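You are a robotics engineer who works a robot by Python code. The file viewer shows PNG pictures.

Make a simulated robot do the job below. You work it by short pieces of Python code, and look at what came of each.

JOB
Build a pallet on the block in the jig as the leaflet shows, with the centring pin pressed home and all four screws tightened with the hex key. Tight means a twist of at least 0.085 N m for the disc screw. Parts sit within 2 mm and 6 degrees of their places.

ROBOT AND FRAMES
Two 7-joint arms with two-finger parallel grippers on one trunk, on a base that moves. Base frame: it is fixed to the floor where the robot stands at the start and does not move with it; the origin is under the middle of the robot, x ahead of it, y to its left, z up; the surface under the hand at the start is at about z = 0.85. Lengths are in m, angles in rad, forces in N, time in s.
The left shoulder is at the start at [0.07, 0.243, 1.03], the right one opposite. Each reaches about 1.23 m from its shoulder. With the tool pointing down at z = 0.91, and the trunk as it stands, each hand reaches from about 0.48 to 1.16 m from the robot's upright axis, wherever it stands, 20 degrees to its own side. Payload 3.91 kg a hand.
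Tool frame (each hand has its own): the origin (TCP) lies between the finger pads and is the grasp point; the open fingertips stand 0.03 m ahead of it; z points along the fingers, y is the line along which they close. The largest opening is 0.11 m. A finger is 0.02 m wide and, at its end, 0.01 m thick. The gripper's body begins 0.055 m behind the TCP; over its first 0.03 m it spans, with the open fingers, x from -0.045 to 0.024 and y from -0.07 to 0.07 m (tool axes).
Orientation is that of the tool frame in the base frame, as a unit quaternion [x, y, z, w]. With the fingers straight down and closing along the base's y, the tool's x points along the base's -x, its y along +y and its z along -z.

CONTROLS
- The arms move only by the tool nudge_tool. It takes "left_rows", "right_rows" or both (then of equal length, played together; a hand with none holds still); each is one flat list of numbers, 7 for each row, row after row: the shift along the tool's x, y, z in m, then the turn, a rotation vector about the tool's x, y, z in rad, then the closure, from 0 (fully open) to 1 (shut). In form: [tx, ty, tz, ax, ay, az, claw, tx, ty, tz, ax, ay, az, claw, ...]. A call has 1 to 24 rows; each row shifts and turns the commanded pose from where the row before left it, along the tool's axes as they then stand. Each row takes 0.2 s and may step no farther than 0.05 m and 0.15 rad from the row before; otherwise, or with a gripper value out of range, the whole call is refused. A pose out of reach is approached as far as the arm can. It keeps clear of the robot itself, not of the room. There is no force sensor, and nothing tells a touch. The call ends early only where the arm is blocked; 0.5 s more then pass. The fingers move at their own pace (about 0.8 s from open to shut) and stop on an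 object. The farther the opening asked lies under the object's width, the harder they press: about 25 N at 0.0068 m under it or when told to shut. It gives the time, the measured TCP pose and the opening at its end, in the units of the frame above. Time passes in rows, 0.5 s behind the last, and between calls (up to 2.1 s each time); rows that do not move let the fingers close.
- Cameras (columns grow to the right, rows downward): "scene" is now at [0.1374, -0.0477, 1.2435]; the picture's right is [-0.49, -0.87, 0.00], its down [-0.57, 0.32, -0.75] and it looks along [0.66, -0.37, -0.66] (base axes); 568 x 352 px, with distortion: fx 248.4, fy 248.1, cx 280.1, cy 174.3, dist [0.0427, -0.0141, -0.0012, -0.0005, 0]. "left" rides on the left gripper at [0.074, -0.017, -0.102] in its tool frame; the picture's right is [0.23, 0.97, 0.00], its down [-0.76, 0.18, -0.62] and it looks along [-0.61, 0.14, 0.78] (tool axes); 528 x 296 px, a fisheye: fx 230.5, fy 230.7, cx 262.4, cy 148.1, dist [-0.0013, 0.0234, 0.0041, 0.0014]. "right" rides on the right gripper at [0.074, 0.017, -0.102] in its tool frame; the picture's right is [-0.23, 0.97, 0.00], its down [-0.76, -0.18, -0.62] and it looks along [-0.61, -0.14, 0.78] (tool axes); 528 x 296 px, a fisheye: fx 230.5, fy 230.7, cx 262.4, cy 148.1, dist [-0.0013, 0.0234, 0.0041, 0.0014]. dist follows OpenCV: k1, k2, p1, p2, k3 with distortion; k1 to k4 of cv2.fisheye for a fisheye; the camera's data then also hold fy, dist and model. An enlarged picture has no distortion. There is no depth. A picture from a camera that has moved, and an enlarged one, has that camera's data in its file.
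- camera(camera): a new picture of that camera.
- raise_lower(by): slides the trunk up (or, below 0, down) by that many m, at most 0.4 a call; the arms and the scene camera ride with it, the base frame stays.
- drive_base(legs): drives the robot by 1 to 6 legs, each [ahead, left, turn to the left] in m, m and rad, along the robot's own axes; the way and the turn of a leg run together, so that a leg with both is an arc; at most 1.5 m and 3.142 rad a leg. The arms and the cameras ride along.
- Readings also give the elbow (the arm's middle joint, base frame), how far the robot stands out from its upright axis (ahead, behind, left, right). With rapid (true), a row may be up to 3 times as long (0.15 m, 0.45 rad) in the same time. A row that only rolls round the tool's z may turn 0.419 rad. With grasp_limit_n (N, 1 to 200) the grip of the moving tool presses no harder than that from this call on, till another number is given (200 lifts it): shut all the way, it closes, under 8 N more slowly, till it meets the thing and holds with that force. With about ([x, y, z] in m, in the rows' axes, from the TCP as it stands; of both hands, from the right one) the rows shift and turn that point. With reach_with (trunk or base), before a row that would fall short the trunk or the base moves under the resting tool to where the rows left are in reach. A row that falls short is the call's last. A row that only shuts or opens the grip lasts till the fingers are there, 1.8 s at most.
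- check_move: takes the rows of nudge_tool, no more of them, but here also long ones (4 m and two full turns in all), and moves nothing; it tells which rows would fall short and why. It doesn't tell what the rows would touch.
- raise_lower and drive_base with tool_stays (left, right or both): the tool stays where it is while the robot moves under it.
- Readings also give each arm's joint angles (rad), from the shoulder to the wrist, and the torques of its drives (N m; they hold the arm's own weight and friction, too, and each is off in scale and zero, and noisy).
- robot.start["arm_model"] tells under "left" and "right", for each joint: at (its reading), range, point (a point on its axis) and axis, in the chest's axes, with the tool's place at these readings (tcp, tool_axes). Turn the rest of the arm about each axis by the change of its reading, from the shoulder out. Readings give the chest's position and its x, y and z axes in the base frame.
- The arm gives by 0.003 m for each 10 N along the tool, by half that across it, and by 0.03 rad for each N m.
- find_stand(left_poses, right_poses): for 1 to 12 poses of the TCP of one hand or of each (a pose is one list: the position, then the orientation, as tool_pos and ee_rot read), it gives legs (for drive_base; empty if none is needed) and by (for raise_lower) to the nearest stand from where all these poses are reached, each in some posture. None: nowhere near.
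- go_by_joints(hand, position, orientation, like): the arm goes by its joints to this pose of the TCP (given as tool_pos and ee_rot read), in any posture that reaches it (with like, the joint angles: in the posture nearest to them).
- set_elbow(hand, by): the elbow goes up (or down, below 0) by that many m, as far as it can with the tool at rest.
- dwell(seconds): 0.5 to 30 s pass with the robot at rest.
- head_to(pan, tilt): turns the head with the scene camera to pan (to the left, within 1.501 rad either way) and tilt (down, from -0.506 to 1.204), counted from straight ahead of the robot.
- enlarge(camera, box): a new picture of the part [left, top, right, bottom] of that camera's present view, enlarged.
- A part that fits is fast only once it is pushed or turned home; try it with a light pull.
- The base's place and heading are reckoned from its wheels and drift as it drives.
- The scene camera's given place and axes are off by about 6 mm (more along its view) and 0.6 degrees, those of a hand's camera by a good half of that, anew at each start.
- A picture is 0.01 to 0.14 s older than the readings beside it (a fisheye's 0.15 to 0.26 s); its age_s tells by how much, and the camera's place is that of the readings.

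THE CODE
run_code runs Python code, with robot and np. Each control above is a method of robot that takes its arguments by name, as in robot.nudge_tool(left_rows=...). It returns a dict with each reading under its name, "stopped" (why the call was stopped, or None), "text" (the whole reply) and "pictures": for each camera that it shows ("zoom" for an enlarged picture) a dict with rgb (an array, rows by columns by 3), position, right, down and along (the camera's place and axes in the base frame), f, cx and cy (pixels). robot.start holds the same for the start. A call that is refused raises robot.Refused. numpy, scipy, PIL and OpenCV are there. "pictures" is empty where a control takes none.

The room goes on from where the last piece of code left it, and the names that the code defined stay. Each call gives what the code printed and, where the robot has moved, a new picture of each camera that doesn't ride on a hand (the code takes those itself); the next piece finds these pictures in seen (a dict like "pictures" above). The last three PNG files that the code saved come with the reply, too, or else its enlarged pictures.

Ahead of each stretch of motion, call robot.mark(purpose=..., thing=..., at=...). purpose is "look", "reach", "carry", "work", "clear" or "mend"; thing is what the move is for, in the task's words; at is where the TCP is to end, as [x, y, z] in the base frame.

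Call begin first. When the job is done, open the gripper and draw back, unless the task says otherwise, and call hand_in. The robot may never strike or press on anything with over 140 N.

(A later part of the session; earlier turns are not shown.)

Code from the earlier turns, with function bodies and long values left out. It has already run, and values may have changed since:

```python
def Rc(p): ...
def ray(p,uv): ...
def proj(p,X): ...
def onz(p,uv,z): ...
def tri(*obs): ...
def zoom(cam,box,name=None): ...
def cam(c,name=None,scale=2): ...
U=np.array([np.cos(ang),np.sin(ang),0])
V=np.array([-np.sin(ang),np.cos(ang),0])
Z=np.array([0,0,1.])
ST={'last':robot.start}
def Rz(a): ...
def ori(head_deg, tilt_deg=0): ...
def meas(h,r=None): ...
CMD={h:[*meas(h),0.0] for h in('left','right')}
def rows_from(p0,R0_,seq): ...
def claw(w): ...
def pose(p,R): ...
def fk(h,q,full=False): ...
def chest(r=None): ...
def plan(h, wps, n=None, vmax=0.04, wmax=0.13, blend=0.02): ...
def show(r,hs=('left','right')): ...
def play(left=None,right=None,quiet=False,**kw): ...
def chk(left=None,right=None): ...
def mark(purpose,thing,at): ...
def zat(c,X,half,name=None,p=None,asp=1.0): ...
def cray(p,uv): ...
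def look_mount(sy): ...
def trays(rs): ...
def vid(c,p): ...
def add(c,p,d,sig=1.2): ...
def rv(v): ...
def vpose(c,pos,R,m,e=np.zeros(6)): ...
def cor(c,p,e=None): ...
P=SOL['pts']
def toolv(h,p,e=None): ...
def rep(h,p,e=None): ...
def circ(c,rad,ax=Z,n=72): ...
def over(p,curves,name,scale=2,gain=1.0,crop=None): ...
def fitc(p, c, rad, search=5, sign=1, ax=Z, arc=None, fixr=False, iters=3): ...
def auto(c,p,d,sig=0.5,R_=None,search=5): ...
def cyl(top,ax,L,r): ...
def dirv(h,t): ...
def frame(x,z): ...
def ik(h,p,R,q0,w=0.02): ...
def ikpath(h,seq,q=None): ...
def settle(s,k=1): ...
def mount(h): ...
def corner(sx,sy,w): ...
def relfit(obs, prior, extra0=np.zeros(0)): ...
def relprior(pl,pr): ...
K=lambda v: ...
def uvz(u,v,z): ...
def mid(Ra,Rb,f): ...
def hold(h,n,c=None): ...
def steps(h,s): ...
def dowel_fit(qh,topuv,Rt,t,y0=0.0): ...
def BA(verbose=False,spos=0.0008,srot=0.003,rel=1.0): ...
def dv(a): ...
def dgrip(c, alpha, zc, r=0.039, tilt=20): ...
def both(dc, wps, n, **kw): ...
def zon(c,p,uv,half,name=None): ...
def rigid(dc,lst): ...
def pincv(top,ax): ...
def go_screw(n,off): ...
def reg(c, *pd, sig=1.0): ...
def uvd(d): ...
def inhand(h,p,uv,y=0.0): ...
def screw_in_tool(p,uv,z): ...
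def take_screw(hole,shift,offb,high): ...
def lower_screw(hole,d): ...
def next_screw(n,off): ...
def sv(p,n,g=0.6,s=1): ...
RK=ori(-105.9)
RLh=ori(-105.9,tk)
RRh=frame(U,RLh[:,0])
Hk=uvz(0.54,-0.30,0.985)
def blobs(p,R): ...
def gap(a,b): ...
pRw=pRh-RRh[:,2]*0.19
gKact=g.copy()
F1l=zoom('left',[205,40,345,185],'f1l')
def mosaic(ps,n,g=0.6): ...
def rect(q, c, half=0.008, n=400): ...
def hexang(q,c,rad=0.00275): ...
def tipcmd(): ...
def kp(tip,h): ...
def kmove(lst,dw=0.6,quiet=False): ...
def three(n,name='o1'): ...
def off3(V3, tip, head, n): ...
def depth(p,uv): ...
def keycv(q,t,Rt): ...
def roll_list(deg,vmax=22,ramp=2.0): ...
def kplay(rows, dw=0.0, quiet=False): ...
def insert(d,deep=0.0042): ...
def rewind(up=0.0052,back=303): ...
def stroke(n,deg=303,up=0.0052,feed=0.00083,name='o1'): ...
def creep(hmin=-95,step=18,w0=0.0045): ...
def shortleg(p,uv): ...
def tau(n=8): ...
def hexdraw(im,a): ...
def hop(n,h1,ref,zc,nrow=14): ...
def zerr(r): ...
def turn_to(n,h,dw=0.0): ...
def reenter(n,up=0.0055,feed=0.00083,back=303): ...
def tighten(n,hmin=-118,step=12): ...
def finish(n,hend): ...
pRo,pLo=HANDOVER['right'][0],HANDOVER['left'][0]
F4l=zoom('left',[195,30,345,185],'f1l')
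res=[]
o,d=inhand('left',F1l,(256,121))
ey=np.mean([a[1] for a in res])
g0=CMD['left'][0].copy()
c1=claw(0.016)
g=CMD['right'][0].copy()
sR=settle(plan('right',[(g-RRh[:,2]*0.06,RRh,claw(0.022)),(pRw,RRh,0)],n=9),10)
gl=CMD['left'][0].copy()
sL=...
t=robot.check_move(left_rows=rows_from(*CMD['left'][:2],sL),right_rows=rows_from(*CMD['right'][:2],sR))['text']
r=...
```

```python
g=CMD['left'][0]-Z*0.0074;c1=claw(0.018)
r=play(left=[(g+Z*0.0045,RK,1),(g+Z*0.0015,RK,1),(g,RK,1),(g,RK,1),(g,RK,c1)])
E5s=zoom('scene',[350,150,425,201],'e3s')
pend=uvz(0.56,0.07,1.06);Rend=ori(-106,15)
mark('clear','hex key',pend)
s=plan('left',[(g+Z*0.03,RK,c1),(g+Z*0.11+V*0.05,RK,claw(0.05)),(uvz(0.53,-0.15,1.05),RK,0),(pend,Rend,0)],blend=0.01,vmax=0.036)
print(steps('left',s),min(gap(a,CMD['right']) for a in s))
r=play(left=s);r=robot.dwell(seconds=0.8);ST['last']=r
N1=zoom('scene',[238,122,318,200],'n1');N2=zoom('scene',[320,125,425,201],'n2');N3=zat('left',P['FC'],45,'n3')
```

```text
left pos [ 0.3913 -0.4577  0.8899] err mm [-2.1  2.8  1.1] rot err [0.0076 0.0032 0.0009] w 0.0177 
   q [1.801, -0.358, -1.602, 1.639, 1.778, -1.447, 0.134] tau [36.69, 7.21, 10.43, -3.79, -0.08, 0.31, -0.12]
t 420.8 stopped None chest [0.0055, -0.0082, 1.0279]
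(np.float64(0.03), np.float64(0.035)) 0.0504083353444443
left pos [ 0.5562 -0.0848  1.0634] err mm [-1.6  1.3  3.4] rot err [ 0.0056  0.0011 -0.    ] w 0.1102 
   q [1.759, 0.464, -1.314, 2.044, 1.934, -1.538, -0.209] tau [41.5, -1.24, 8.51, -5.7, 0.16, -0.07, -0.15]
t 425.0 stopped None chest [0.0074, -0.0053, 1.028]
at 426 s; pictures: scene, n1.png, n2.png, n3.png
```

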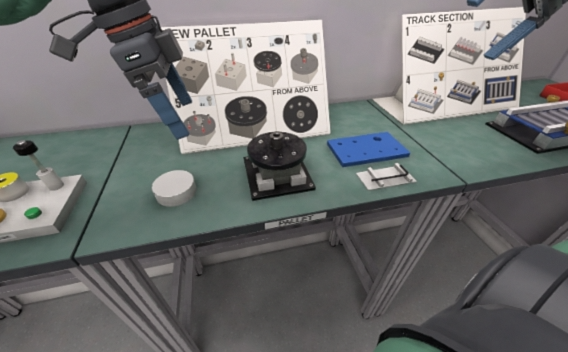

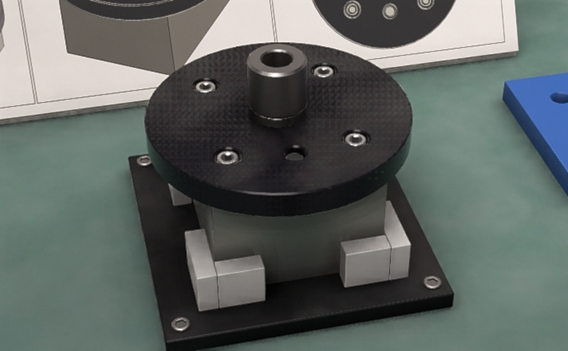

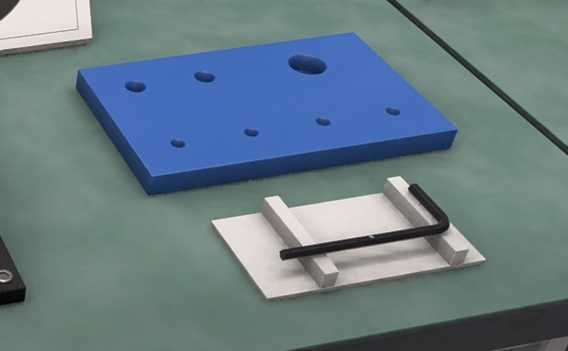

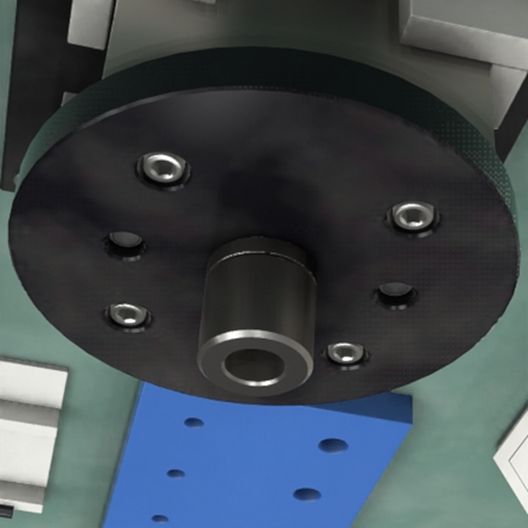

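```python
ql=reg('left',N3,{'FnD':(124,245),'FfD':(395,296),'FnL':(164,171),'FfL':(413,219),'FnR':(128,317),'FfR':(346,356)})
qs=reg('scene',N1,{'FnD':(294,153),'jNL':(180,324),'jNR':(432,282),'jFL':(145,160),'FnL':(227,156),'FnR':(355,138)})
for n,a,b in(('FnL',(162,166),(227,157.5)),('FfL',(413,215),(204,87)),('FnR',(128,314),(355,139)),('FfR',(345,352),(323,71.5)),('FC',(254,366),(276.5,58))):
    X,e=tri((ql,a),(qs,b));print(n,uvd(X-P[n]))
for n,a in(('nD',(125,238)),('fD',(396,288))):
    o,d=ray(ql,a);k=((P[n]-o)[:2]@d[:2])/(d[:2]@d[:2]);print(n,'dowel top over block',uvd(o+k*d-P[n]))
print('key tip',uvd(onz(qs if False else cor('scene',N2),(283,255),P['kT'][2])-P['kT']))
```

```text
left reg max res 1.3 [-0.3 -0.1  0.3 -0.4  1.8  1.1]
scene reg max res 1.0 [-0.4 -0.1  0.4  0.4 -0.3  0.1]
FnL [-0.29  0.38 -1.  ]
FfL [-0.23  0.65 -0.69]
FnR [-0.1   0.24 -0.69]
FfR [-0.35  0.29 -0.94]
FC [-0.18 -0.04 29.9 ]
nD dowel top over block [-0.39 -0.01 12.4 ]
fD dowel top over block [-0.17 -0.05 12.15]
key tip [-0.76 -0.49  0.  ]
at 426 s; pictures: none, as the robot has not moved
```

Request:
hand_in()

```text
Handed in.
```

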